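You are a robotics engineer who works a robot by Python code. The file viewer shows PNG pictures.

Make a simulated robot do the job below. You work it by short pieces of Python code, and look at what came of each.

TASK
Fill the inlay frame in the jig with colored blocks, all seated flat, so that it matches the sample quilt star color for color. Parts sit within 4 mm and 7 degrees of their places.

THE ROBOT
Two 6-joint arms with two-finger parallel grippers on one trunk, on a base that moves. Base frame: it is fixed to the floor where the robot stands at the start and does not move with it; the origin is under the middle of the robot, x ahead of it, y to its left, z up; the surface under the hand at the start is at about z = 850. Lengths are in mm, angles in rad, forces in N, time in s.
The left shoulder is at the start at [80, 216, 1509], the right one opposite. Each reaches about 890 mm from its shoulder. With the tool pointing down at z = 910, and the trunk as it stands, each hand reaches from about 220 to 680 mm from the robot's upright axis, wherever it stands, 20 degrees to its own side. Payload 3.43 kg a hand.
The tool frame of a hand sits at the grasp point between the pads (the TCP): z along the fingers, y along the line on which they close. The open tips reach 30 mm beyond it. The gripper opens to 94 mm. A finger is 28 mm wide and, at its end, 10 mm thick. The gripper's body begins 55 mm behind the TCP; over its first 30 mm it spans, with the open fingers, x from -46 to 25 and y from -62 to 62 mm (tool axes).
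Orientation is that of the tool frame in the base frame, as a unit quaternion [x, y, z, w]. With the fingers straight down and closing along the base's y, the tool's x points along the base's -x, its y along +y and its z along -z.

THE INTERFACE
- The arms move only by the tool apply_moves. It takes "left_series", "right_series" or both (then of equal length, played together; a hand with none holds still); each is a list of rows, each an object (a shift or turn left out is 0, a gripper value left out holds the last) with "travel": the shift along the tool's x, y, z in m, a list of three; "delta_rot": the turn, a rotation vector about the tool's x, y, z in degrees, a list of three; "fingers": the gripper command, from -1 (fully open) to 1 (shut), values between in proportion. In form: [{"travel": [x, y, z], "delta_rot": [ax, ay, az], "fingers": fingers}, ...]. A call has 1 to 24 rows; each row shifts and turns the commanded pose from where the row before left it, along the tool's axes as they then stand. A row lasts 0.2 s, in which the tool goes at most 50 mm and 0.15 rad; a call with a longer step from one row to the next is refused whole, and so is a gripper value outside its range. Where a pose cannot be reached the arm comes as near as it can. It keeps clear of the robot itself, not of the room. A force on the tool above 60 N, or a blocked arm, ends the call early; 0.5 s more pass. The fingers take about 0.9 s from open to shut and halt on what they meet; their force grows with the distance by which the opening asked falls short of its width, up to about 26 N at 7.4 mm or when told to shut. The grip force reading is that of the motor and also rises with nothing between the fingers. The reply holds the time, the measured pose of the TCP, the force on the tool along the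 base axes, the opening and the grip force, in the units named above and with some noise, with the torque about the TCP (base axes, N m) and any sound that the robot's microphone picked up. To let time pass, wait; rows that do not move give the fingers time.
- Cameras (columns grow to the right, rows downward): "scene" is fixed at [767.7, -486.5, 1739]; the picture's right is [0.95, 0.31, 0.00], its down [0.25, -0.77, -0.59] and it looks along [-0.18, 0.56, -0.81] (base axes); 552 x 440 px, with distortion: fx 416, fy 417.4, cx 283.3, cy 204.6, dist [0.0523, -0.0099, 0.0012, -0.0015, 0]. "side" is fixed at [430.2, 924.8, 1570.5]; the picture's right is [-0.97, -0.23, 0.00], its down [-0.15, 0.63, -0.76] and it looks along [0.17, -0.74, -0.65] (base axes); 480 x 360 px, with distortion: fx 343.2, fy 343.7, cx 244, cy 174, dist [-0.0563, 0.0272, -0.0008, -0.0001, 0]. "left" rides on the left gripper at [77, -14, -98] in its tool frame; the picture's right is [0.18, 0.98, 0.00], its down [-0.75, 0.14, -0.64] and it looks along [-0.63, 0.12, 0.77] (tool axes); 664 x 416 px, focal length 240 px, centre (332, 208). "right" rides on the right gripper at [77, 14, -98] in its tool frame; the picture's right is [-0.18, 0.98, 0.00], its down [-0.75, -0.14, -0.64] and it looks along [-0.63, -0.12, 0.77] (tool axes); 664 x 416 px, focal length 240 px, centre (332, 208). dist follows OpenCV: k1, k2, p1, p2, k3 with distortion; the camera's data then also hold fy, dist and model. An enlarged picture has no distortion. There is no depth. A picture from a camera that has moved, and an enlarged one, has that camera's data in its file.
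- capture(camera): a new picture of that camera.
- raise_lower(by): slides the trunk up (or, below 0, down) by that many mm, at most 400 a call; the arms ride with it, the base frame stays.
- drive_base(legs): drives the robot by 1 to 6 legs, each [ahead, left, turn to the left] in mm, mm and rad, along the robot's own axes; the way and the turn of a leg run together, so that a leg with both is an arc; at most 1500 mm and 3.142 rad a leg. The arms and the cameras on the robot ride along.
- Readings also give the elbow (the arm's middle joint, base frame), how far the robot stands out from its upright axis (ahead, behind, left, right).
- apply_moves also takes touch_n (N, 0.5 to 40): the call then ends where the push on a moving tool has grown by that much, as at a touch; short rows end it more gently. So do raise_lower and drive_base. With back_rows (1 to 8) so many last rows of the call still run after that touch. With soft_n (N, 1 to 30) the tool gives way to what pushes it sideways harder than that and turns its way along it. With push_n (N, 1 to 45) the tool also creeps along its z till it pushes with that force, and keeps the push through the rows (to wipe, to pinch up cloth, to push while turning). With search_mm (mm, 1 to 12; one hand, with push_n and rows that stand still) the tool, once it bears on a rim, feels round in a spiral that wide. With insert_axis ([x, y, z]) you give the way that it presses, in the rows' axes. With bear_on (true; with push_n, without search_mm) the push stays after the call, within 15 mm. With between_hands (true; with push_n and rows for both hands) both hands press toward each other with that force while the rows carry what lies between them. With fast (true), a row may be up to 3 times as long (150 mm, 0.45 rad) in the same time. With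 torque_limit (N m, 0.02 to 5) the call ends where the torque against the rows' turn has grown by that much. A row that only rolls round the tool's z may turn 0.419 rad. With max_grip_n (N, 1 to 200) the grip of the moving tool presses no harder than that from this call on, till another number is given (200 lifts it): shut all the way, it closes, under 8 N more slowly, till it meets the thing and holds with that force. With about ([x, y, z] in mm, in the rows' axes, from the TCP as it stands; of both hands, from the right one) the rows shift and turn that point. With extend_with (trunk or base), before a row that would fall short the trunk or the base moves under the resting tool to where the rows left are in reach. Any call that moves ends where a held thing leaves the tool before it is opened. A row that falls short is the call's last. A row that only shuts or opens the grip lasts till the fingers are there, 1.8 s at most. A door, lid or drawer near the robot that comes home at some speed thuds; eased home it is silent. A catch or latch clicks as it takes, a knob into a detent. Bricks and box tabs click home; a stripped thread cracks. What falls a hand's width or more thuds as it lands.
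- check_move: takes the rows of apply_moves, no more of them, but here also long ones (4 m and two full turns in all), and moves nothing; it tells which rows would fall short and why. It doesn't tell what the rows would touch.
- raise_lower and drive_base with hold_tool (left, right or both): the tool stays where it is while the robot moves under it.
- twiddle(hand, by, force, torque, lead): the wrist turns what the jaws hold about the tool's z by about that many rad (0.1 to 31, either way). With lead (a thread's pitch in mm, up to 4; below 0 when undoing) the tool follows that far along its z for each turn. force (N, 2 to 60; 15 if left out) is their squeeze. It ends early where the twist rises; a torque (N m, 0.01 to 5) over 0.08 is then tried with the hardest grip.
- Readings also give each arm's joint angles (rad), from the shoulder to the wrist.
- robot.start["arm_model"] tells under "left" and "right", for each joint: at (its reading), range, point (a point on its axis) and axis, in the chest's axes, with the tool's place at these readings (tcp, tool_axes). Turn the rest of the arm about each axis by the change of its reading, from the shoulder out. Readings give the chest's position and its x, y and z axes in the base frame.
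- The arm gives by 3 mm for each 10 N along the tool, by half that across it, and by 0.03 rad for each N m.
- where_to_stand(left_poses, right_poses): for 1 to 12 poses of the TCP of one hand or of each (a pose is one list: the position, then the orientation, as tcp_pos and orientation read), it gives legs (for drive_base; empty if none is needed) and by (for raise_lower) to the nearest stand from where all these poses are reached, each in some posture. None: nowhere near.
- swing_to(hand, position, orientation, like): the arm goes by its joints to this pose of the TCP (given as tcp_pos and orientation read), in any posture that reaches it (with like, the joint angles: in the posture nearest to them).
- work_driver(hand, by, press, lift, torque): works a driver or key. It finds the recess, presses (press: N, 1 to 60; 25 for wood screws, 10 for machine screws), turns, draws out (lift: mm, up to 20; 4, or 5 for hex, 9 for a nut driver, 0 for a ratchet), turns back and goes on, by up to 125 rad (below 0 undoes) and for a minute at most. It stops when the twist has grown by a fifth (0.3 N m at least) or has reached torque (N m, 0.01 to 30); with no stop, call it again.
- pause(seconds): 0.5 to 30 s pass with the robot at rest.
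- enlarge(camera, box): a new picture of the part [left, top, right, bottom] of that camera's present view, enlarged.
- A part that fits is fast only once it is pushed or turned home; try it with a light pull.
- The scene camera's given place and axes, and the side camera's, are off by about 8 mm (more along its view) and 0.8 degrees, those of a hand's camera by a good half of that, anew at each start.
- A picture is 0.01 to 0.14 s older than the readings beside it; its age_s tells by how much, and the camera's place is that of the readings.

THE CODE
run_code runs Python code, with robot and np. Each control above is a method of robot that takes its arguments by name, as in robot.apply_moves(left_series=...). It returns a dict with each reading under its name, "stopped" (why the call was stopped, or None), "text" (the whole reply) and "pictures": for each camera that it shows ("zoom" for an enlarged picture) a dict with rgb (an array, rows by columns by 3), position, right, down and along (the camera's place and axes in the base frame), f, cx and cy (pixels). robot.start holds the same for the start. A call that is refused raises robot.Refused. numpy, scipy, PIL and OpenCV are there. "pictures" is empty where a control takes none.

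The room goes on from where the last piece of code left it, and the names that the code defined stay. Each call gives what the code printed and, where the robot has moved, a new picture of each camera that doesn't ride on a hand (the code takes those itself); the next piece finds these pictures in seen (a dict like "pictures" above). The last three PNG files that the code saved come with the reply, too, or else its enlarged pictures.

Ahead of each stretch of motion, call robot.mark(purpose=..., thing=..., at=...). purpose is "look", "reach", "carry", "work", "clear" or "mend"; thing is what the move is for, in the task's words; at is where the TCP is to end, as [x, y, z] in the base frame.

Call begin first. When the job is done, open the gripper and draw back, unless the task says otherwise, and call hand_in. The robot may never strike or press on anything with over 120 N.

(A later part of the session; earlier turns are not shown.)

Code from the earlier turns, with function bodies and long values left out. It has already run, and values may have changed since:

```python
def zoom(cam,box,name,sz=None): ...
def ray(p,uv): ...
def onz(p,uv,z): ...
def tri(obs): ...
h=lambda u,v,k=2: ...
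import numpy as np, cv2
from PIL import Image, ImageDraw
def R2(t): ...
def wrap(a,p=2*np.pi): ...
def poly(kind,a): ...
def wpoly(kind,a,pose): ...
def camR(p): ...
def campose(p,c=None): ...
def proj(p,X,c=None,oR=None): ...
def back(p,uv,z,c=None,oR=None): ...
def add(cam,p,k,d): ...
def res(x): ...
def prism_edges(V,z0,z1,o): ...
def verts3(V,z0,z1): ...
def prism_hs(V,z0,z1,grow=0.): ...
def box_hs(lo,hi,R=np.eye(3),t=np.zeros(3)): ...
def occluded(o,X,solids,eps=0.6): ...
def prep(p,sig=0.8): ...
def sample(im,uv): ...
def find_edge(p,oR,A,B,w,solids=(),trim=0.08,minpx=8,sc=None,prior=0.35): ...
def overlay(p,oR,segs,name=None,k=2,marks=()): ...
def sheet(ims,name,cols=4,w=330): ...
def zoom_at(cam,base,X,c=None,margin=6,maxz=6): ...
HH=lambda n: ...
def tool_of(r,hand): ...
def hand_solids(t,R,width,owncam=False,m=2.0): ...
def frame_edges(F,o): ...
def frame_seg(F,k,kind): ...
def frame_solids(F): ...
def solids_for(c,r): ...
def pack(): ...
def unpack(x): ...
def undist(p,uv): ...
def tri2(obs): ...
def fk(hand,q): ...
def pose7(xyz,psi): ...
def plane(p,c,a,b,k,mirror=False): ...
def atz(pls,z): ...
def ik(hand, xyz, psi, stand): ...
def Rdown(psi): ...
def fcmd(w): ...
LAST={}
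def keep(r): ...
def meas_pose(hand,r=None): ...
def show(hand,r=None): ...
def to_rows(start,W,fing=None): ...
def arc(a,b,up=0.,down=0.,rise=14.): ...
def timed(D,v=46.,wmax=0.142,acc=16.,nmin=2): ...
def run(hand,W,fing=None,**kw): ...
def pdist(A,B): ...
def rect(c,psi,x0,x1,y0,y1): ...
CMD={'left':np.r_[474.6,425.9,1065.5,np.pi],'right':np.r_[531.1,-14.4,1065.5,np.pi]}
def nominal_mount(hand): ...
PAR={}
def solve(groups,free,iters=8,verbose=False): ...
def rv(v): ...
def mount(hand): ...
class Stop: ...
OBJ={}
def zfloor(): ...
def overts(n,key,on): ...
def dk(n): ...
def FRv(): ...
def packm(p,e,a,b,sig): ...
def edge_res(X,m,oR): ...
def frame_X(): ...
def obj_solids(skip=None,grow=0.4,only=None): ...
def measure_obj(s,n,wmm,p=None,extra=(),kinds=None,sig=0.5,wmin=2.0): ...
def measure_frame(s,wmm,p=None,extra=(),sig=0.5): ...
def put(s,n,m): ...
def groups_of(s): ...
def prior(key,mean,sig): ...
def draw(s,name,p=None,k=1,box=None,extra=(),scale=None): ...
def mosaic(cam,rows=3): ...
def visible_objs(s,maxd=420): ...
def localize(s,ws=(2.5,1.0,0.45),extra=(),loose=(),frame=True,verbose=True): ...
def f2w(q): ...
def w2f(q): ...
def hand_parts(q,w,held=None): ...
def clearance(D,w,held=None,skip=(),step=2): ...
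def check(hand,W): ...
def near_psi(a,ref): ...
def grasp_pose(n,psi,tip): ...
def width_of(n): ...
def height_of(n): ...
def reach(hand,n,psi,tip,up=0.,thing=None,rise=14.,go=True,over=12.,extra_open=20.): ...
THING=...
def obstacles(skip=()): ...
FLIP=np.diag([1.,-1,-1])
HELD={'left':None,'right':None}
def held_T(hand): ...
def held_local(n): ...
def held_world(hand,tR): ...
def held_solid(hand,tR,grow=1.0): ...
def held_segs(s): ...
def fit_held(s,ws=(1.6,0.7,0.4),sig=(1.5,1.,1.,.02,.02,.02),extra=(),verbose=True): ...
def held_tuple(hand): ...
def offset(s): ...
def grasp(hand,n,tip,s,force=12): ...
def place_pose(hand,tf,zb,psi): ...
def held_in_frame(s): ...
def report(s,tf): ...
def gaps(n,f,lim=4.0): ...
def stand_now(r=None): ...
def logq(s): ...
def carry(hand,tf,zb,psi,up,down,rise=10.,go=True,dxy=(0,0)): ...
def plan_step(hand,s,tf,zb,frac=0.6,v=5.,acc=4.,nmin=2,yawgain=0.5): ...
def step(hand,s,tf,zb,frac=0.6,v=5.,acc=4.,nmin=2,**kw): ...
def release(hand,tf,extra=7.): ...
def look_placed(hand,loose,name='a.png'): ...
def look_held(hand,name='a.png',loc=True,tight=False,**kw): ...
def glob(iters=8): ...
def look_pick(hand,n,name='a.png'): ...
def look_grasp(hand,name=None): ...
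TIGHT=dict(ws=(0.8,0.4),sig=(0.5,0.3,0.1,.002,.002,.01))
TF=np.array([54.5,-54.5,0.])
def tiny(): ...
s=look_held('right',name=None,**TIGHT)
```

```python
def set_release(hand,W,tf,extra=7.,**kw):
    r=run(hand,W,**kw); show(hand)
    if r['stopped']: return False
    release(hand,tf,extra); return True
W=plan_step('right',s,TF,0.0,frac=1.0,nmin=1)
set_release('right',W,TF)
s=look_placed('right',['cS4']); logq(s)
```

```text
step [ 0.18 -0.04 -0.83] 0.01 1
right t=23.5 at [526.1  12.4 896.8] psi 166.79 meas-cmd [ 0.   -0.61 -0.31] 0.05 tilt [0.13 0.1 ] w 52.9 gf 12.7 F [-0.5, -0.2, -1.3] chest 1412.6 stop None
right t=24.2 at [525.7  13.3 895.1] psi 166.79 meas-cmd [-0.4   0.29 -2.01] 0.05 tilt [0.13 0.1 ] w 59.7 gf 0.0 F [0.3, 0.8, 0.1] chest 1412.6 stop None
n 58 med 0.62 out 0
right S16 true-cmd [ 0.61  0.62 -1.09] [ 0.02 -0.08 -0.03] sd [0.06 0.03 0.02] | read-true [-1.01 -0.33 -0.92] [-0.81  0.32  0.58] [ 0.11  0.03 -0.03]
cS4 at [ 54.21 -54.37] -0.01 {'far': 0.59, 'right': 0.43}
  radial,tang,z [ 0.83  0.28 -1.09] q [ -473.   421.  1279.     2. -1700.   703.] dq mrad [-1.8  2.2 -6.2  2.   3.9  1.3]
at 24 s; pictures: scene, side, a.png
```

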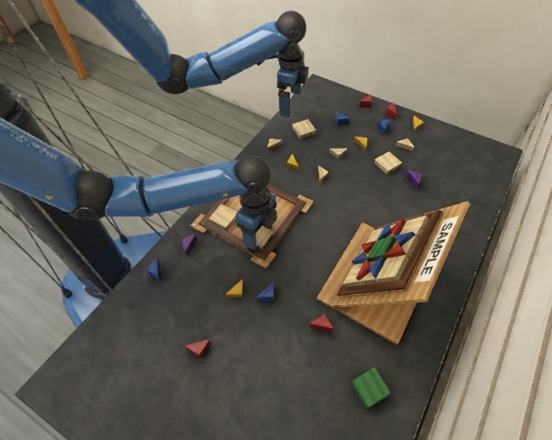

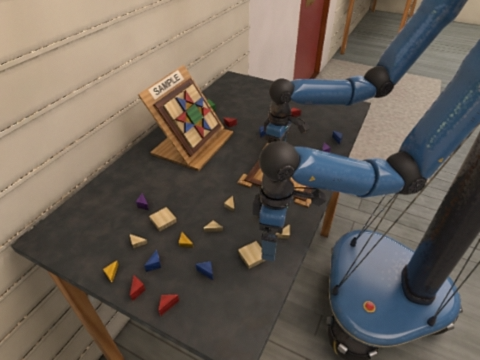

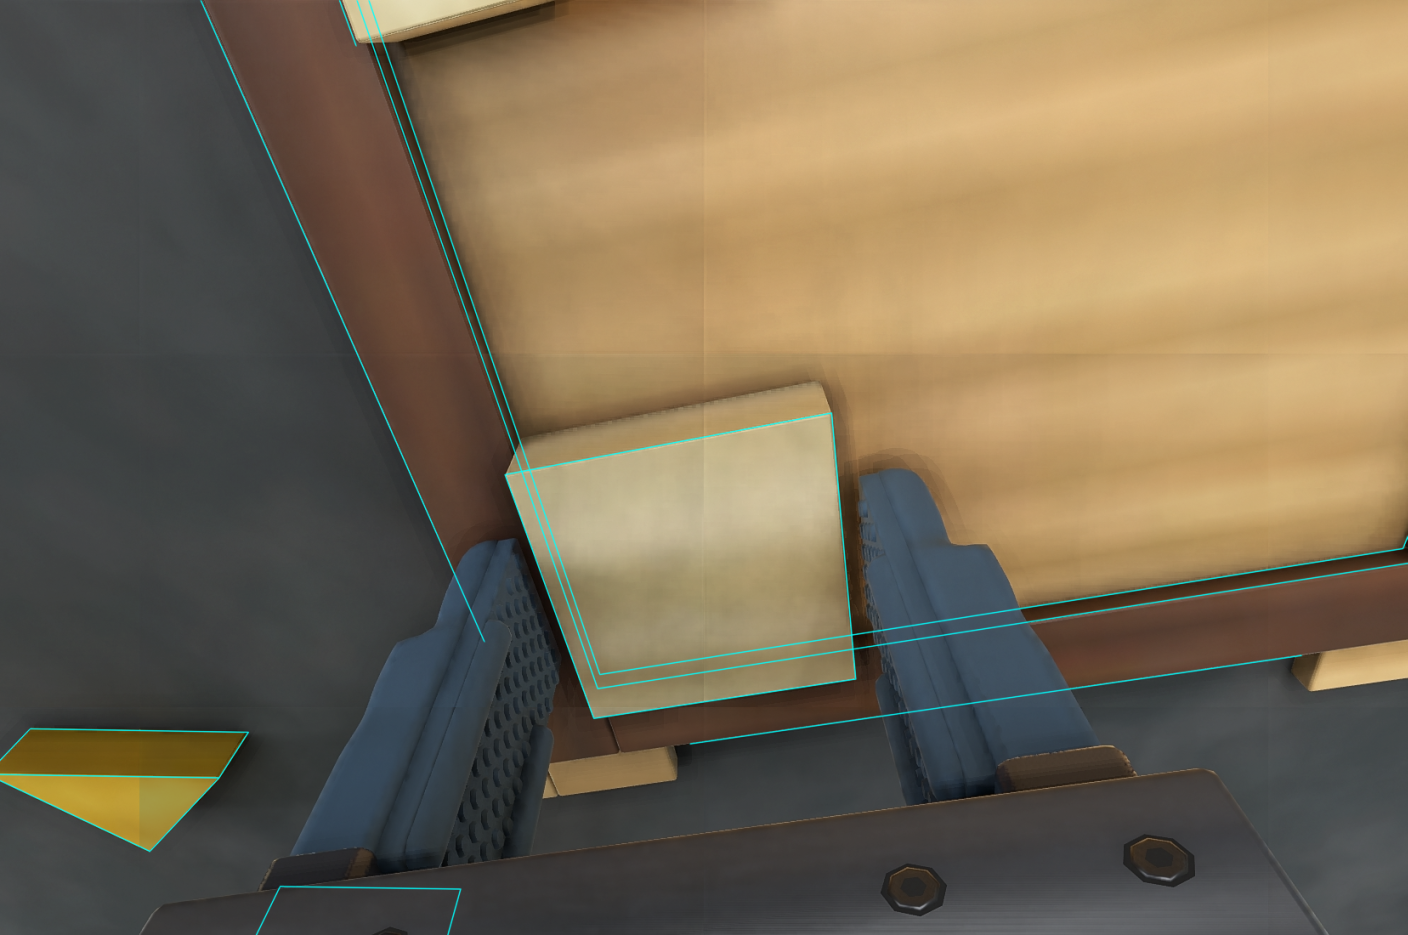

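```python
W=reach('right','yT4',np.radians(244.6),11,up=16,rise=18)
sR=look_pick('right','yT4',name='b.png'); print(sR.ok)
W=reach('left','cS1',np.radians(133.6),7.5,rise=0)
s=look_pick('left','cS1'); print(s.ok)
sR=look_pick('right','yT4',name=None)
```

```text
rows 13 clear (6.7, 'tip', 'bT4', 198) (10.2, 'tip', 'cS4', 0) at grasp (6.6, 'fing', 'bT4', 0) | every row is in reach
right t=27.3 at [ 531.6 -137.   907.9] psi -115.32 meas-cmd [ 1.31 -0.59 -1.18] 0.13 tilt [-0.18  0.29] w 45.6 gf 0.1 F [0.1, -0.4, -0.1] chest 1412.6 stop None
n 40 med 0.72 out 0
right S17 true-cmd [ 1.22  0.17 -1.77] [0.21 0.2  0.1 ] sd [0.11 0.07 0.06] | read-true [ 0.09 -0.76  0.58] [-0.5  -1.89  0.09] [-0.    0.08  0.03]
  radial,tang,z [ 1.23 -0.04 -1.77] q [ -169.   297.  1504.     3. -1803.  -958.] dq mrad [ 2.3  4.8 -9.   3.   2.2 -1.6]
yT4 moved by [0.04 0.14] -0.23 edges 4 med 0.39
True
rows 9 clear (20.2, 'tip', 'cS1', 190) (12.4, 'tip', 'cS1', 199) at grasp (29.4, 'fing', 'cT1', 0) | every row is in reach
left t=29.5 at [521.7 417.  908.1] psi 133.74 meas-cmd [ 2.08 -1.96 -0.98] 0.03 tilt [-0.06  0.15] w 73.1 gf 0.1 F [-0.6, -0.2, -0.9] chest 1412.6 stop None
n 76 med 0.71 out 0
left S18 true-cmd [ 1.54 -1.   -0.3 ] [0.09 0.1  0.02] sd [0.04 0.04 0.04] | read-true [ 0.54 -0.97 -0.68] [-1.01  1.14 -0.19] [-0.01  0.04  0.04]
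  radial,tang,z [ 0.98 -1.54 -0.3 ] q [  431.   377.  1388.    -2. -1766. -1239.] dq mrad [ -0.1   8.7 -12.5  -2.    2.8  -1. ]
cS1 moved by [-0.07 -0.07] -0.02 edges 7 med 0.5
True
n 40 med 0.64 out 0
right S19 true-cmd [ 0.96  0.2  -1.9 ] [0.16 0.19 0.02] sd [0.11 0.07 0.06] | read-true [ 0.04 -0.79  0.61] [-0.5  -1.84  0.11] [0.02 0.06 0.02]
  radial,tang,z [ 0.98  0.03 -1.9 ] q [ -171.   295.  1503.     3. -1803.  -956.] dq mrad [  0.3   2.8 -10.    3.    2.2   0.4]
yT4 moved by [ 0.06 -0.02] 0.01 edges 4 med 0.34
at 30 s; pictures: scene, side, b.png, a.png
```

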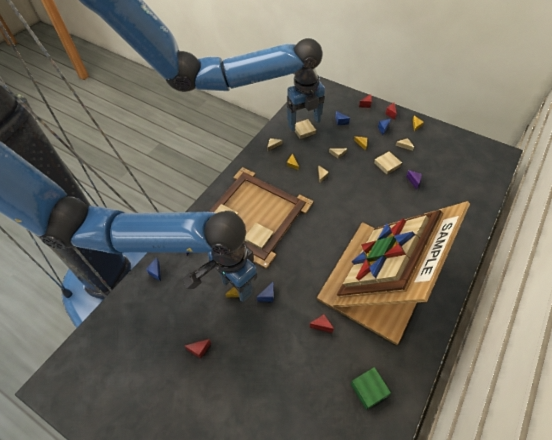

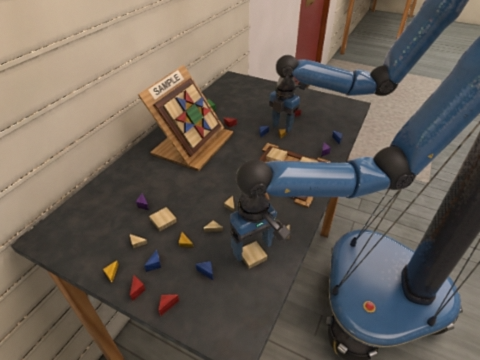

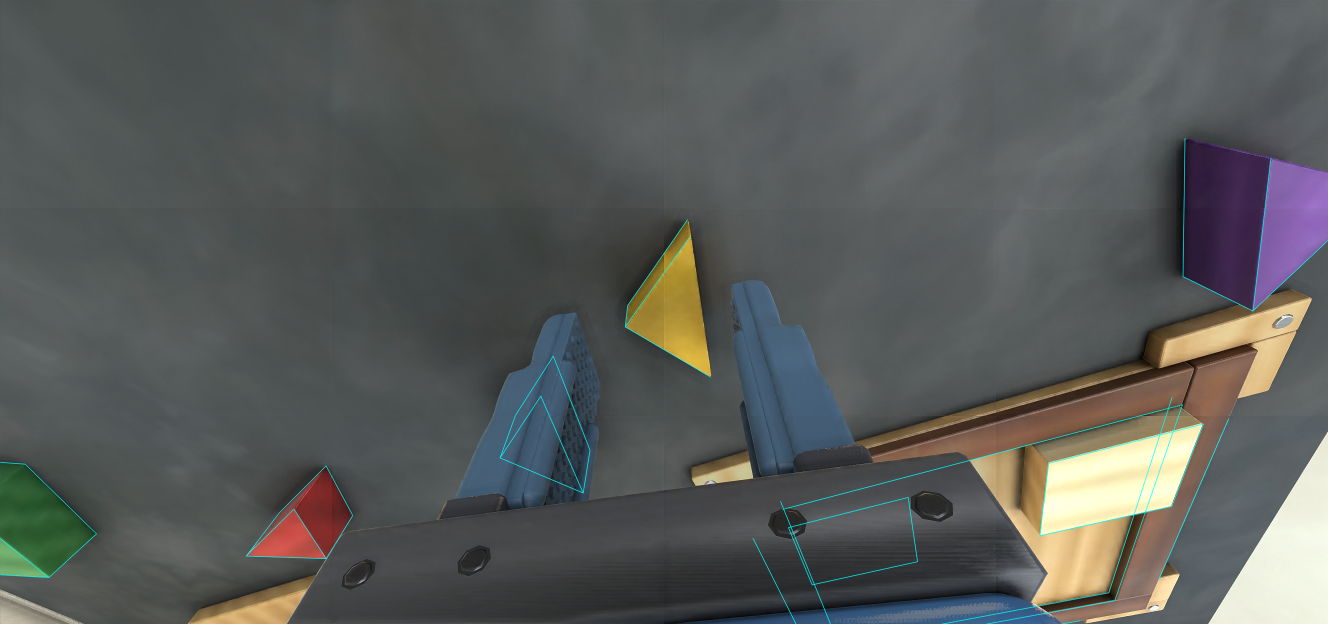

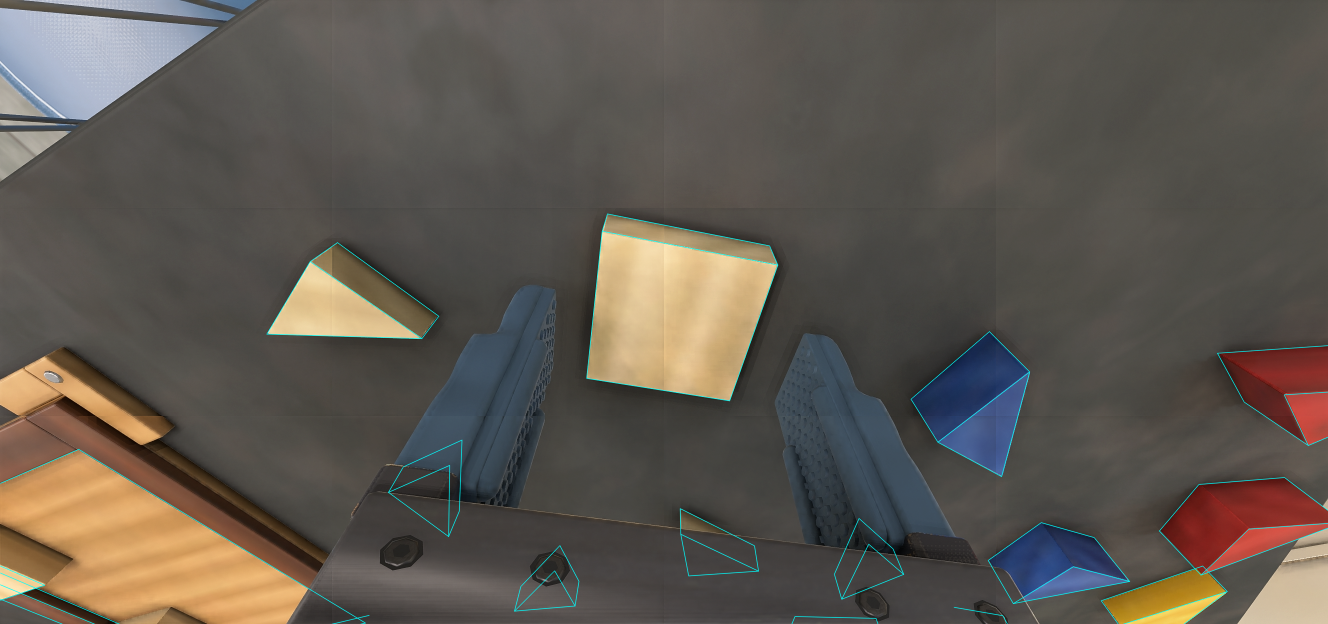

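```python
glob(6)
def timed(D,v=46.,wmax=0.142,acc=16.,nmin=2,slow=0.,aslow=2.5):
    d=np.maximum(np.linalg.norm(np.diff(D[:,:3],axis=0),axis=1),np.abs(np.diff(D[:,3]))*v/wmax); s=np.r_[0,np.cumsum(d)]
    if s[-1]<1e-6: return D[-1:]
    ss=np.linspace(0,s[-1],1601); mid=(ss[1:]+ss[:-1])/2; rem=s[-1]-mid
    ve=np.sqrt(2*aslow*np.minimum(rem,slow)+2*acc*np.maximum(rem-slow,0))
    vv=np.minimum(v,np.minimum(np.sqrt(2*acc*mid),ve)); T=np.r_[0,np.cumsum(np.diff(ss)/vv)]
    N=max(nmin,int(np.ceil(T[-1]))); sk=np.interp(np.arange(1,N+1)*T[-1]/N,T,ss)
    return np.stack([np.interp(sk,s,D[:,i]) for i in range(4)],1)
def carry(hand,tf,zb,psi,up,down,rise=10.,go=True,dxy=(0,0)):
    tf=np.array(tf,float); b=place_pose(hand,tf+np.r_[dxy,0],zb,psi); b[:3]-=BASE[hand]; n=HELD[hand]
    D=arc(CMD[hand],b,up=up,down=down,rise=rise); W=timed(D,slow=min(down,9),aslow=1.8); c=check(hand,W)
    w=LAST[hand+'_grip_width']; c1=clearance(D[20:220],w,held_tuple(hand)); c2=clearance(D[220:],w,held_tuple(hand))
    print('rows',len(W),'psi',np.degrees([CMD[hand][3],b[3]]),'clear arc',c1,'end',c2,'ztop',D[:,2].max().round(),'|',c['text'][:400])
    if go:
        assert c1[0]>6 and c2[0]>2.5 and 'every row is in reach' in c['text']
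        robot.mark(purpose='carry',thing=THING[n[:2]],at=[float(v) for v in place_pose(hand,tf,0,psi)[:3]]); run(hand,W); show(hand)
    return W
BASE={'right':np.array([0.6,0.3,-1.0]),'left':np.array([0.2,-0.4,-0.8])}
def grasp(hand,n,tip,s,force=12,tol=0.6):
    g=grasp_pose(n,CMD[hand][3],tip); off=offset(s); off[:3]=(off[:3]+BASE[hand])/2; off[3]=0; b=g-off; a=CMD[hand].copy()
    robot.mark(purpose='reach',thing=THING[n[:2]],at=[float(v) for v in g[:3]])
    u=np.linspace(0,1,60)[:,None]; D=a+(b-a)*np.clip(u*2.2,0,1); D[:,2:3]=a[2]+(b[2]-a[2])*u
    run(hand,timed(D,v=12,acc=7,slow=5,aslow=2))
    s=look_pick(hand,n,name=None); assert s.ok
    g=grasp_pose(n,CMD[hand][3],tip); e=g-CMD[hand]-offset(s); print('grasp error',-e[:3],np.degrees(-e[3]).round(2))
    W=[CMD[hand].copy()];fing=[1.0]
    if abs(e[2])>tol or np.linalg.norm(e[:2])>2.0: W=[CMD[hand]+e*[1,1,1,0]]*2; fing=[None,1.0]; at=g
    else: at=g-e
    run(hand,W,fing,max_grip_n=force); show(hand)
    q=PAR[OBJ[n][0]]; z=PAR['zt'][0] if OBJ[n][1]=='table' else zfloor()
    hq=np.r_[R2(-at[3])@(q[:2]-at[:2]),z-at[2],0,0,wrap(q[2]-g[3])]
    hq[1]=0 if n[1]=='S' else -13.0*np.sign(np.sin(hq[5]))
    PAR['H'+hand]=hq; HELD[hand]=n; OBJ[n]=None
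grasp('left','cS1',7.8,s,tol=1.0)
s=look_grasp('left')
assert 6.3<-30-PAR['Hleft'][2]<10 and 52<LAST['left_grip_width']<54
TF=np.array([54.5,54.5,0.])
W=carry('left',TF,9,np.radians(76.8),up=18,down=14,rise=14,dxy=(-0.8,-0.8))
s=look_held('left',**TIGHT); report(s,TF)
```

```text
n 1326 med 0.48 out 8
Cscene [-4.7  -4.69 -3.74  0.34 -0.44  0.05] +- [0.55 0.43 0.52 0.02 0.03 0.03]
Cside [ 6.34  0.17 -3.55 -0.3   0.07 -0.17] +- [0.77 0.52 0.63 0.03 0.04 0.03]
Cleft [-2.78 -2.45 -2.52 -0.28 -0.32 -0.41] +- [0.17 0.16 0.31 0.04 0.05 0.04]
Cright [ 1.21  3.46 -4.53  0.34  0.04  0.2 ] +- [0.13 0.12 0.19 0.03 0.03 0.03]
zt [850.87] +- [0.2]
FP [484.39  79.24 -13.2 ] +- [0.16 0.15 0.03]
FD [ 81.46 100.85   6.23  11.36] +- [0.04 0.05 0.05 0.06]
DSl [53.3  15.53] +- [0.03 0.03]
DSh [53.12 25.89] +- [0.06 0.06]
DTl [52.   15.67] +- [0.04 0.03]
DTh [51.8  25.87] +- [0.04 0.03]
pad [13.97] +- [0.09]
gap [1.08] +- [0.1]
n 64 med 0.58 out 1
left S20 true-cmd [-0.4  -2.01 -1.01] [0.17 0.13 0.1 ] sd [0.03 0.04 0.04] | read-true [1.96 0.94 0.03] [ 0.08  2.13 -0.95] [-0.13 -0.08 -0.  ]
  radial,tang,z [-1.21 -1.66 -1.01] q [  433.   367.  1342.    -2. -1709. -1239.] dq mrad [-0.   3.4 -3.7 -2.   0.2  1.1]
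cS1 moved by [-0.03 -0.09] -0.03 edges 7 med 0.42
grasp error [-1.2  -1.24 -0.4 ] 0.13
left t=32.9 at [520.8 418.6 888.4] psi 133.84 meas-cmd [ 2.06 -0.97 -0.88] 0.14 tilt [-0.11  0.04] w 52.8 gf 12.9 F [0.1, 0.6, 1.0] chest 1412.6 stop None
n 50 med 0.68 out 1
left S21 true-cmd [ 0.09 -1.96 -0.86] [0.17 0.19 0.11] sd [0.03 0.04 0.04] | read-true [ 1.97  0.99 -0.03] [-0.28  0.34 -0.32] [-0.06 -0.01 -0.05]
  radial,tang,z [-0.74 -1.82 -0.86] q [  433.   368.  1337.    -2. -1707. -1239.] dq mrad [-0.   4.4 -8.7 -2.   2.2  1.1]
n 14 med 0.36 out 0
in hand cS1 [  0.12   0.24 -37.55] [ -0.01   0.33 -89.91] sd [0.06 0.06 0.09] [0.15 0.11 0.12] tips over base 7.55
rows 14 psi [133.7   76.71] clear arc (18.7, 'held', 'lip1', 199) end (4.7, 'held', 'lip1', 19) ztop 928.0 | every row is in reach
left t=36.2 at [550.9 120.4 903.7] psi 76.93 meas-cmd [ 1.96  0.9  -0.75] 0.21 tilt [-0.07  0.09] w 52.8 gf 12.6 F [0.5, -0.6, -0.2] chest 1412.6 stop None
n 14 med 0.31 out 0
in hand cS1 [  0.12   0.22 -37.53] [ -0.02   0.32 -89.89] sd [0.05 0.05 0.07] [0.11 0.09 0.11] tips over base 7.53
n 30 med 0.45 out 0
left S22 true-cmd [-0.33 -0.06 -0.82] [0.09 0.12 0.23] sd [0.08 0.06 0.09] | read-true [2.29 0.96 0.07] [-0.72  0.79 -0.56] [ 0.08 -0.03  0.  ]
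held at [53.03 53.96] err [-1.47 -0.54  0.25] base over floor 9.0 corners [8.82 8.94 9.17 9.06]
gaps {'far': 1.65, 'left': 0.73}
  radial,tang,z [-0.31 -0.13 -0.82] q [ -202.   354.  1405.    -2. -1763. -1597.] dq mrad [ 2.7  0.5 -3.2 -2.  -1.2 -0. ]
at 36 s; pictures: scene, side, a.png
```

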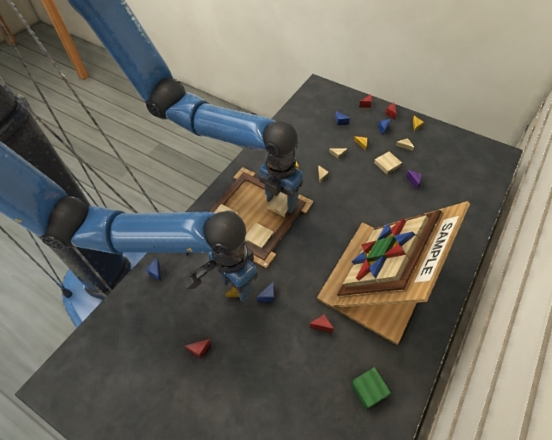

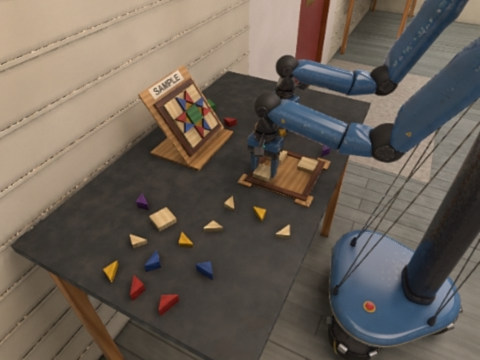

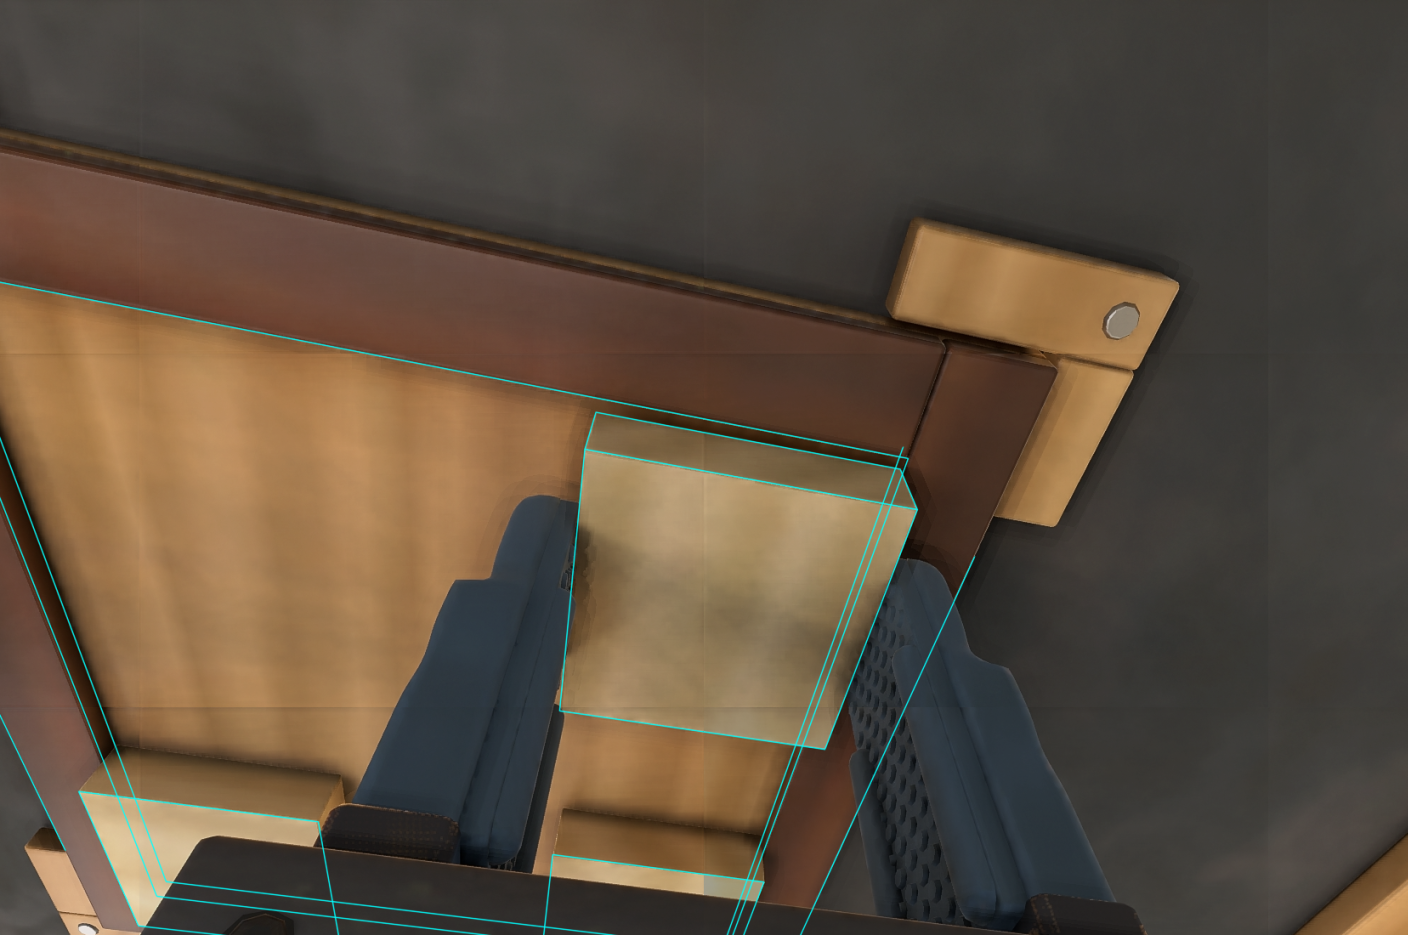

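```python
step('left',s,TF+[-0.1,-0.1,0],0.3,frac=1.0,v=3.,acc=2.,touch_n=4)
s=look_held('left',name=None,**TIGHT); e=report(s,TF); tiny()
```

```text
step [ 1.43  0.12 -8.7 ] -0.12 5
left t=37.5 at [552.  120.3 894.3] psi 76.93 meas-cmd [ 1.63  0.68 -1.45] 0.33 tilt [-0.16  0.02] w 52.8 gf 12.5 F [-0.8, 0.5, 0.4] chest 1412.6 stop None
n 12 med 0.44 out 0
in hand cS1 [  0.13   0.22 -37.53] [ -0.04   0.3  -89.91] sd [0.06 0.06 0.07] [0.11 0.09 0.13] tips over base 7.53
n 18 med 0.59 out 0
left S23 true-cmd [-0.31 -0.32 -0.66] [0.1  0.23 0.35] sd [0.1  0.08 0.11] | read-true [ 1.94  1.   -0.8 ] [ 0.97 -0.48 -0.35] [-0.05 -0.05 -0.08]
held at [54.42 54.16] err [-0.08 -0.34  0.23] base over floor 0.46 corners [0.25 0.44 0.68 0.49]
gaps {'far': 0.28, 'left': 0.54}
  radial,tang,z [-0.24 -0.37 -0.66] q [ -201.   360.  1374.    -2. -1735. -1599.] dq mrad [ 2.9  3.9 -3.2 -2.  -1.7  1. ]
at 38 s; pictures: scene, side, z.png
```

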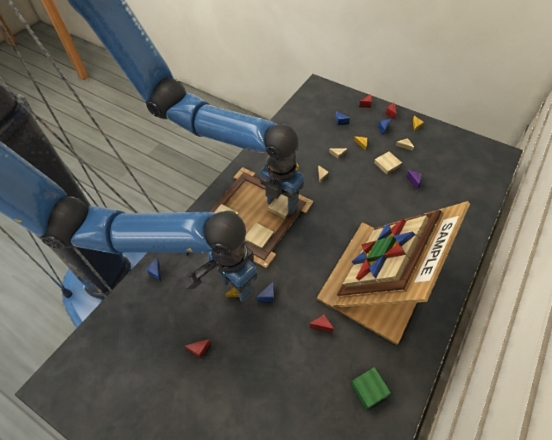

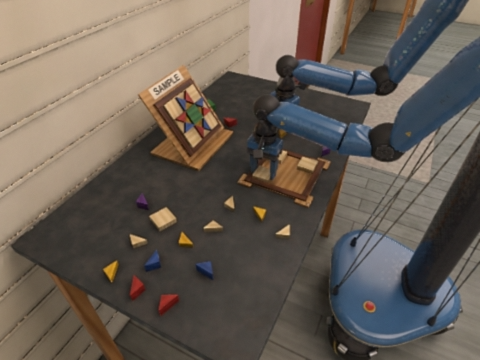

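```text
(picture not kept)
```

```python
release('left',TF)
s=look_placed('left',['cS1'],name='b.png'); logq(s)
W=reach('left','cT1',np.radians(52.8),7.5,up=16,rise=14)
s=look_pick('left','cT1'); print(s.ok)
```

```text
left t=38.7 at [551.4 120.6 894.6] psi 76.44 meas-cmd [ 1.03  0.98 -1.15] -0.15 tilt [-0.23  0.11] w 62.8 gf 0.1 F [0.1, 0.4, 0.1] chest 1412.6 stop None
n 28 med 0.44 out 0
left S24 true-cmd [ 0.19 -0.28 -0.44] [ 0.15  0.21 -0.19] sd [0.09 0.08 0.08] | read-true [ 0.84  1.26 -0.71] [ 0.34  0.35 -0.87] [-0.03 -0.02  0.01]
cS1 at [54.36 54.34] -0.28 {'far': 0.31, 'left': 0.33}
  radial,tang,z [ 0.24 -0.23 -0.44] q [ -201.   361.  1370.    -2. -1735. -1607.] dq mrad [ 2.9  4.9 -7.2 -2.  -1.7 -7. ]
rows 9 clear (9.1, 'tip', 'cS1', 0) (9.1, 'tip', 'cS1', 0) at grasp (34.8, 'fing', 'yT1', 0) | every row is in reach
left t=41.3 at [451.  333.7 906.5] psi 52.57 meas-cmd [ 3.23  0.04 -2.37] -0.24 tilt [0.1  0.05] w 46.2 gf 0.1 F [0.5, -0.1, -0.2] chest 1412.6 stop None
n 44 med 0.68 out 1
left S25 true-cmd [ 0.96 -1.42 -1.17] [ 0.07 -0.13 -0.24] sd [0.05 0.11 0.14] | read-true [ 2.27  1.46 -1.2 ] [ 0.89  1.39 -0.09] [-0.1   0.09  0.12]
  radial,tang,z [ 0.49 -1.64 -1.17] q [  309.   101.  1766.     0. -1866. -2532.] dq mrad [ 1.5  5.5 -9.   0.   4.5 -5.5]
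cT1 moved by [ 0.12 -0.02] 0.02 edges 6 med 0.66
True
at 41 s; pictures: scene, side, b.png, a.png
```

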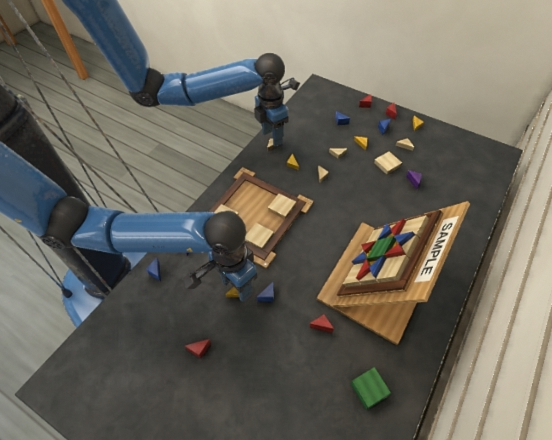

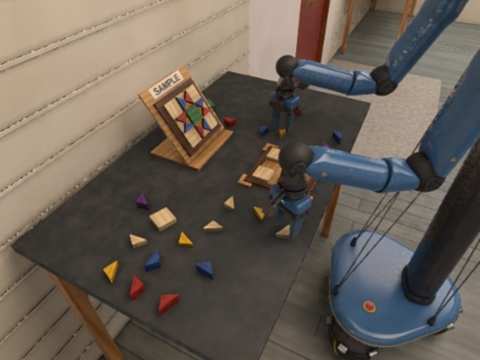

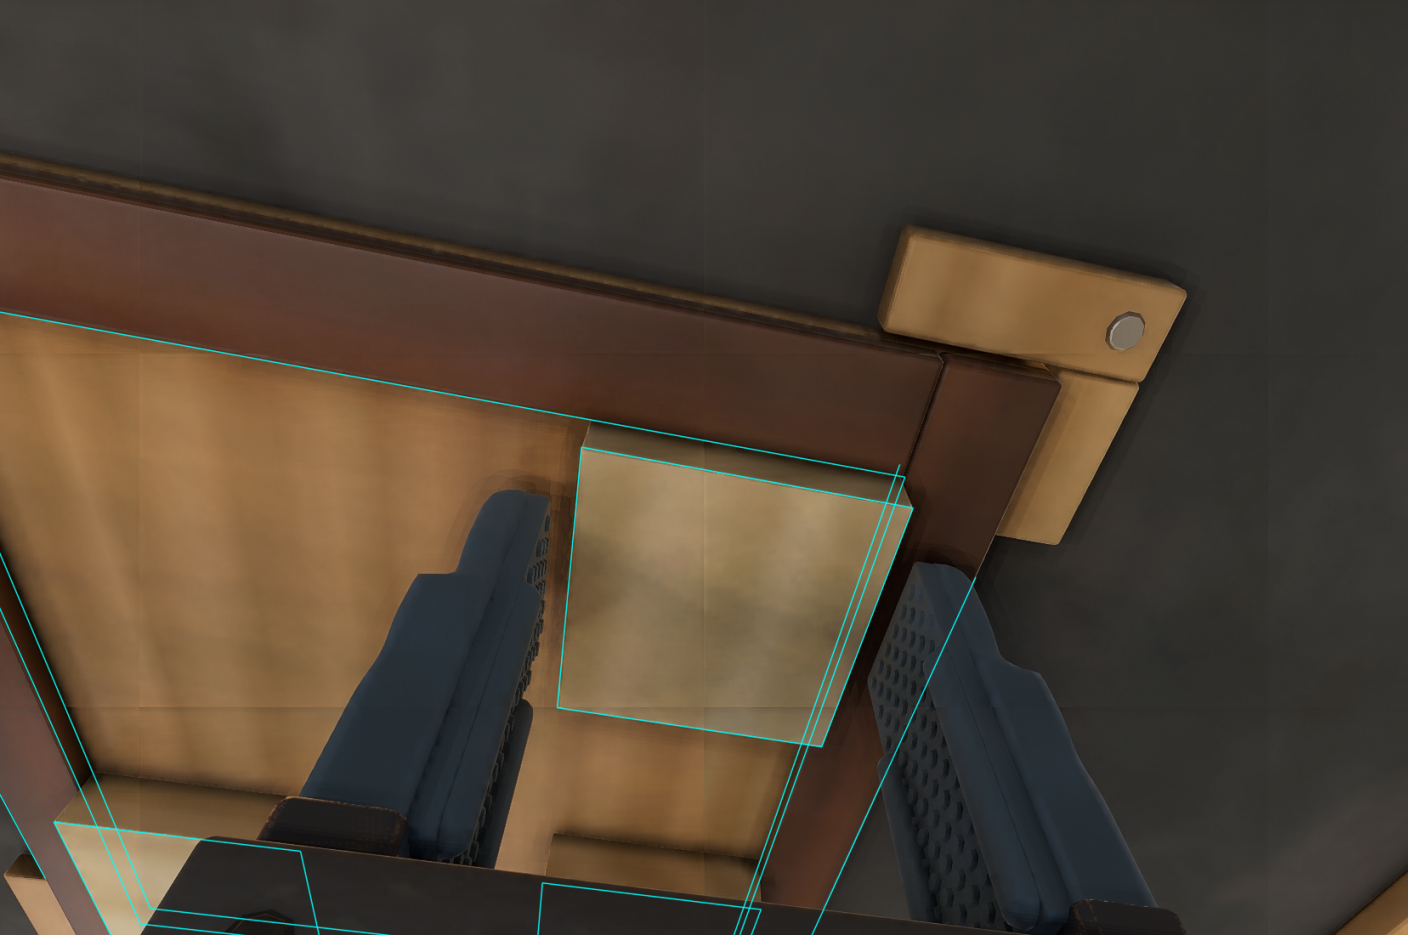

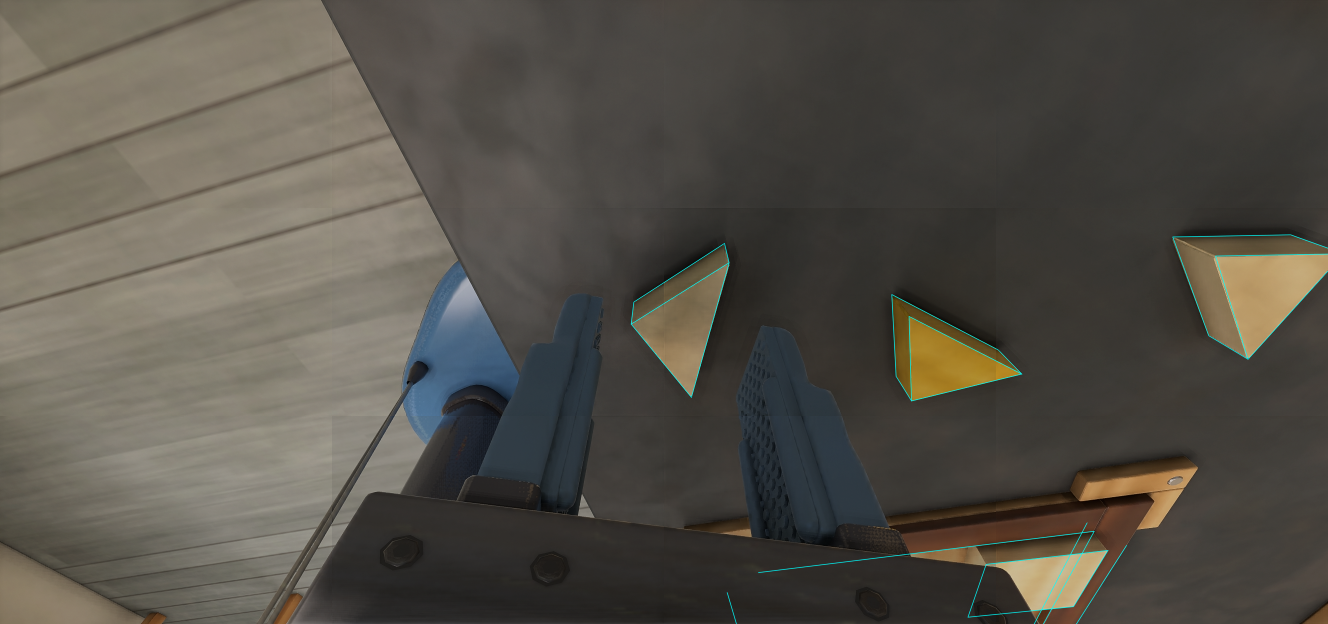

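```python
grasp('left','cT1',7.8,s,tol=1.0,force=10)
s=look_grasp('left',name='a.png')
```

```text
n 44 med 0.79 out 2
left S26 true-cmd [-0.24 -1.17 -0.14] [ 0.12 -0.09 -0.22] sd [0.05 0.11 0.13] | read-true [ 2.44  1.63 -0.52] [1.26 1.12 0.72] [-0.13 -0.03  0.05]
  radial,tang,z [-0.58 -1.05 -0.14] q [  312.    91.  1721.     0. -1810. -2536.] dq mrad [ 2.   4.1 -3.7  0.   1.5 -7.3]
cT1 moved by [-0.22  0.11] -0.01 edges 6 med 0.41
grasp error [-0.6  -0.38  0.85] -0.22
left t=44.1 at [449.7 334.9 889.3] psi 52.57 meas-cmd [ 2.4   0.36 -0.35] -0.25 tilt [0. 0.] w 25.7 gf 8.9 F [-0.1, 0.3, -0.1] chest 1412.6 stop None
n 32 med 1.03 out 1
left S27 true-cmd [-0.07 -1.12  0.22] [ 0.11 -0.   -0.23] sd [0.05 0.12 0.15] | read-true [ 2.47  1.48 -0.57] [1.3  1.05 0.6 ] [-0.12 -0.07  0.06]
  radial,tang,z [-0.41 -1.04  0.22] q [  312.    91.  1721.     0. -1810. -2536.] dq mrad [ 2.   4.1 -3.7  0.   1.5 -7.3]
n 10 med 1.01 out 2
in hand cT1 [  0.3  -12.72 -38.89] [ 0.14  0.1  89.79] sd [0.1  0.06 0.14] [0.16 0.16 0.15] tips over base 8.89
at 44 s; pictures: scene, side, a.png
```

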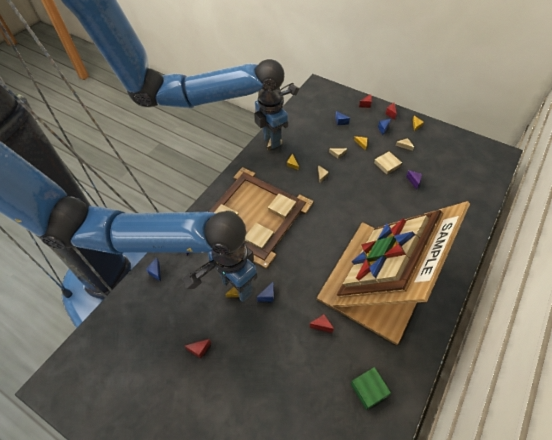

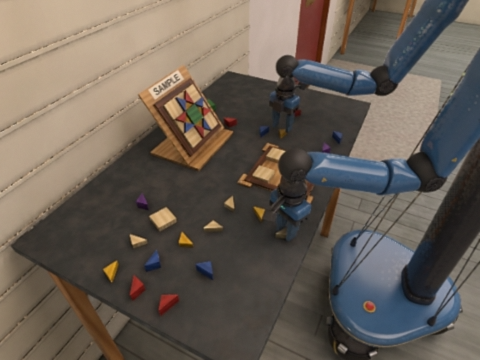

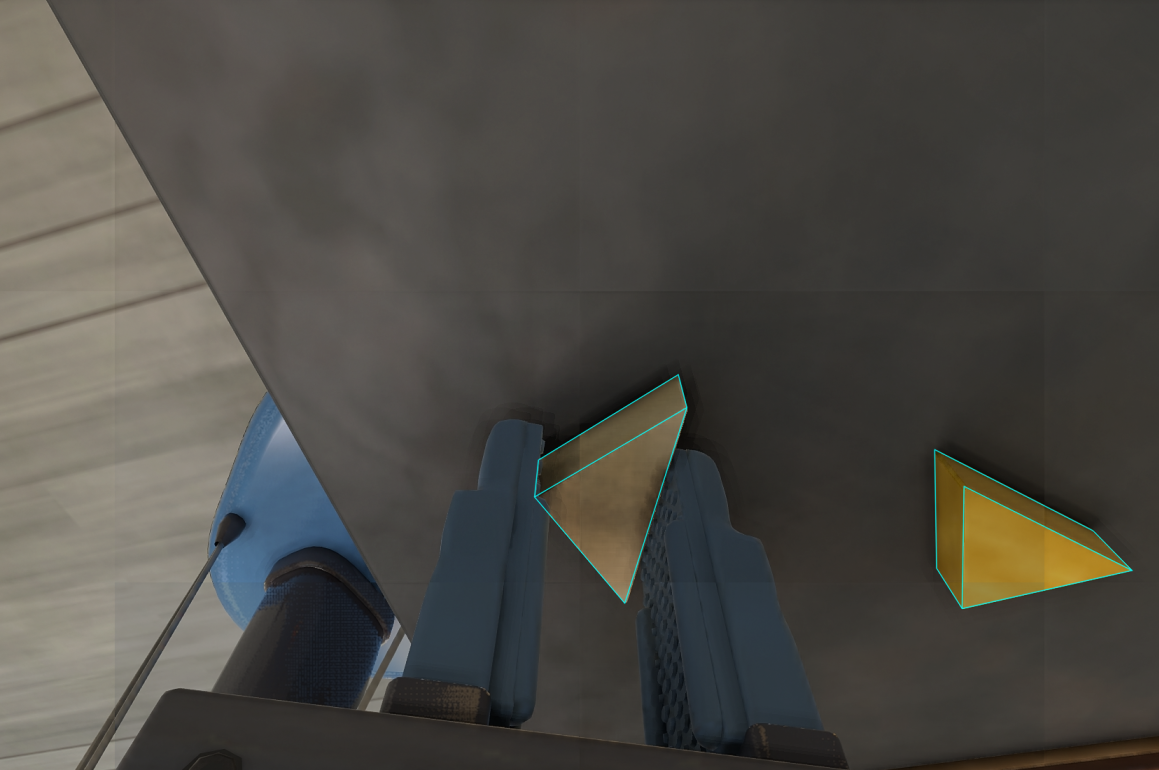

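```python
def carry(hand,tf,zb,psi,up,down,rise=10.,go=True,dxy=(0,0)):
    tf=np.array(tf,float); b=place_pose(hand,tf+np.r_[dxy,0],zb,psi); b[:3]-=BASE[hand]; n=HELD[hand]
    D=arc(CMD[hand],b,up=up,down=down,rise=rise); W=timed(D,slow=min(down,9),aslow=1.8); c=check(hand,W)
    w=LAST[hand+'_grip_width']; c1=clearance(D[20:220],w,held_tuple(hand)); c2=clearance(D[220:],w,held_tuple(hand))
    print('rows',len(W),'psi',np.degrees([CMD[hand][3],b[3]]),'clear arc',c1,'end',c2,'ztop',D[:,2].max().round(),'|',c['text'][:400])
    if go:
        assert c1[0]>6 and c2[0]>2.5 and 'every row is in reach' in c['text']
        robot.mark(purpose='carry',thing=THING[n[:2]],at=[float(v) for v in place_pose(hand,tf,0,psi)[:3]]); run(hand,W); show(hand)
    return W
BASE['left']=np.array([0.,-0.4,-0.6])
TF=np.array([81.05,0.,np.pi])
W=carry('left',TF,19,np.radians(76.8),up=18,down=9,rise=12,dxy=(-1.0,0))
s=look_held('left',**TIGHT); report(s,TF)
```

```text
rows 13 psi [52.82 77.01] clear arc (13.1, 'held', 'cS4', 199) end (4.1, 'held', 'cS4', 19) ztop 932.0 | every row is in reach
left t=47.2 at [550.5  63.8 914. ] psi 76.93 meas-cmd [ 0.63 -0.14 -1.59] -0.09 tilt [-0.41 -0.03] w 25.7 gf 8.2 F [-0.2, 0.9, 0.6] chest 1412.6 stop None
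n 10 med 1.05 out 1
in hand cT1 [  0.32 -12.69 -38.84] [ 0.2   0.11 89.73] sd [0.08 0.05 0.1 ] [0.11 0.11 0.14] tips over base 8.84
n 48 med 0.93 out 0
left S28 true-cmd [-1.01 -1.09 -0.72] [0.03 0.35 0.11] sd [0.04 0.04 0.06] | read-true [ 1.64  0.95 -0.88] [1.4  0.34 0.07] [-0.05 -0.12 -0.1 ]
held at [78.96 -0.89] err [-2.09 -0.89  0.05] base over floor 18.86 corners [19.1  18.93 18.78]
gaps {'far': 2.41, 'cS1': 2.47, 'cS4': 0.85}
  radial,tang,z [-0.62 -1.35 -0.72] q [ -312.   403.  1368.     2. -1775. -1484.] dq mrad [ 2.6  1.5 -2.   2.  -3.5 -2.2]
at 47 s; pictures: scene, side, a.png
```

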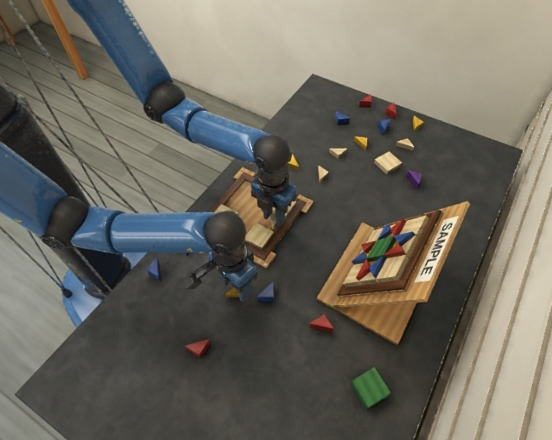

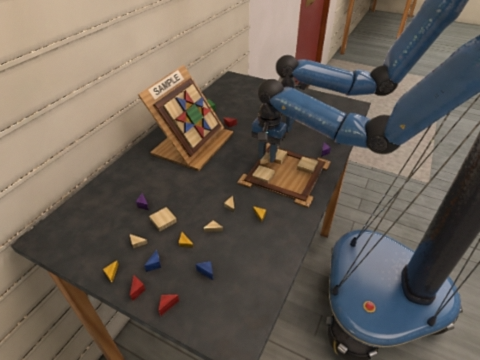

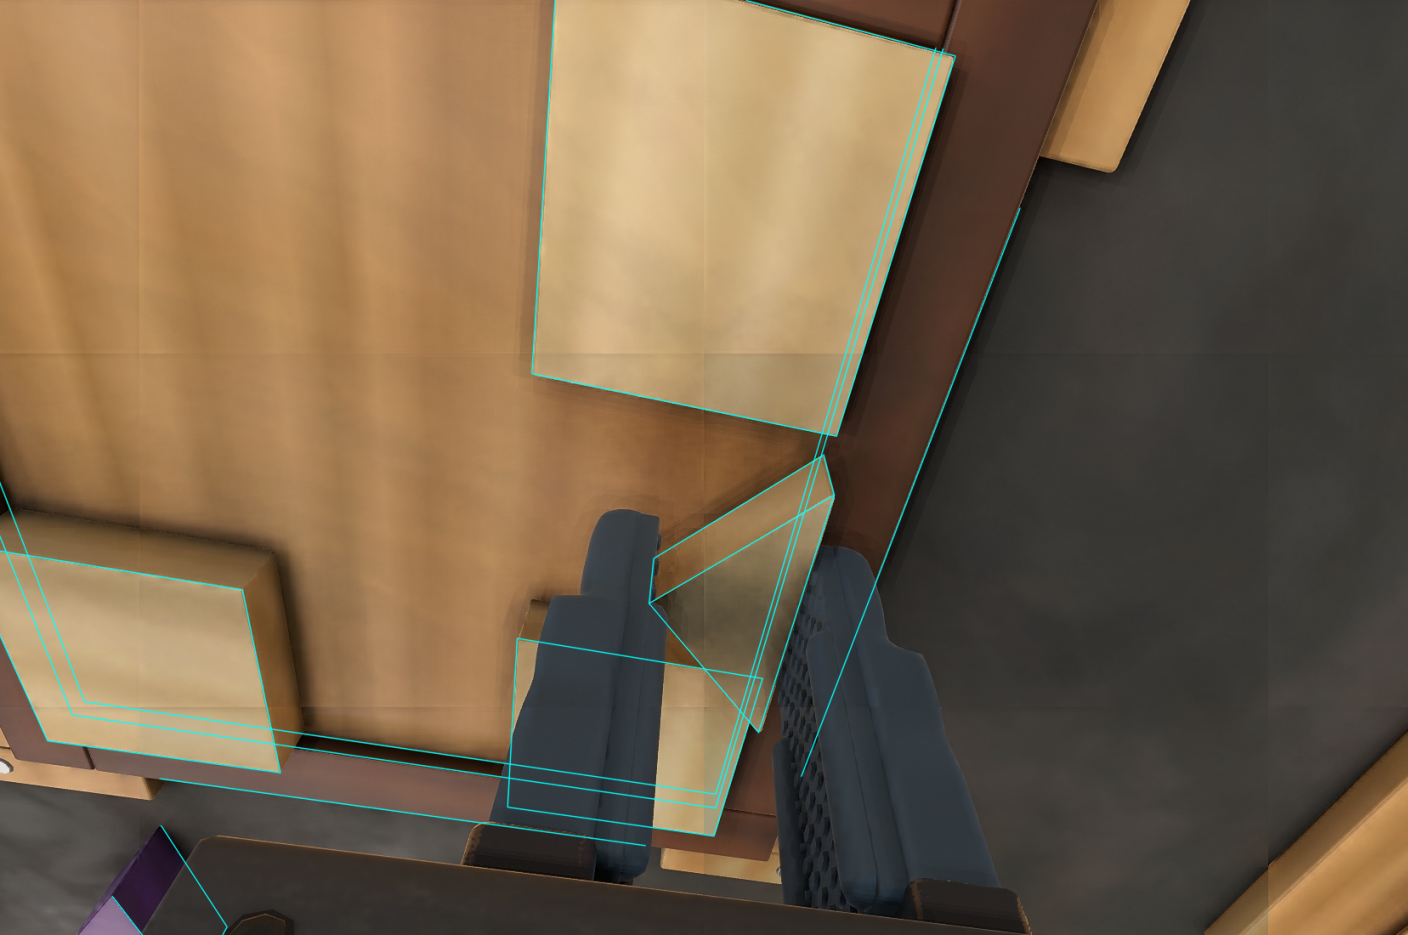

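```python
def plan_path(hand,s,wps,v=4.,acc=2.,yawgain=0.5):
    f,z,Rp=held_in_frame(s); n=HELD[hand]; a=CMD[hand].copy(); q=PAR['H'+hand]; pts=[a]
    for tf,zb in wps:
        dth=wrap(tf[2]-f[2],np.pi/2 if n[1]=='S' else 2*np.pi); dth=np.sign(dth)*max(0,abs(dth)-np.radians(0.25))
        dxy=R2(PAR['FP'][2])@(np.array(tf[:2])-f[:2])-(R2(a[3]+dth)-R2(a[3]))@q[:2]
        pts.append(a+np.r_[dxy,zb-z,dth])
    D=np.vstack([np.linspace(pts[i],pts[i+1],30) for i in range(len(pts)-1)])
    W=timed(D,v=v,acc=acc,nmin=1); print('path',(pts[-1]-a)[:3],np.degrees((pts[-1]-a)[3]).round(2),len(W)); return W
def lower(hand,s,wps,touch=4,name=None,**kw):
    r=run(hand,plan_path(hand,s,wps,**kw),**({'touch_n':touch} if touch else {})); show(hand)
    s=look_held(hand,name=name,**TIGHT); s.err=report(s,wps[-1][0] if 'TF' not in globals() else TF); s.stopped=r['stopped']
    if name is None: tiny()
    return s
s=lower('left',s,[(TF+[-1.5,-0.1,0],16.5),(TF+[-1.1,0,0],4.5),(TF+[-0.3,0,0],0.4)])
```

```text
path [  1.94   0.46 -18.46] 0.0 7
left t=48.8 at [552.   64.9 895.7] psi 76.93 meas-cmd [ 0.19  0.5  -1.43] -0.09 tilt [-0.41 -0.03] w 25.7 gf 8.8 F [0.0, 0.6, 0.5] chest 1412.6 stop None
n 8 med 1.13 out 1
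in hand cT1 [  0.36 -12.75 -38.79] [ 0.22  0.14 89.29] sd [0.09 0.06 0.1 ] [0.11 0.11 0.15] tips over base 8.79
n 40 med 0.8 out 0
left S29 true-cmd [-0.67 -0.03 -0.75] [-0.01  0.32  0.07] sd [0.03 0.06 0.06] | read-true [ 0.86  0.53 -0.68] [ 1.54 -0.15  0.47] [ 0.06  0.05 -0.08]
held at [80.92  1.12] err [-0.13  1.12 -0.43] base over floor 0.42 corners [0.66 0.52 0.31]
gaps {'far': 0.29, 'cS1': 0.53, 'cS4': 2.86}
  radial,tang,z [-0.63 -0.24 -0.75] q [ -309.   407.  1306.     2. -1716. -1489.] dq mrad [ 3.5  3.5 -3.   2.  -3.5 -5.1]
at 49 s; pictures: scene, side, z.png
```

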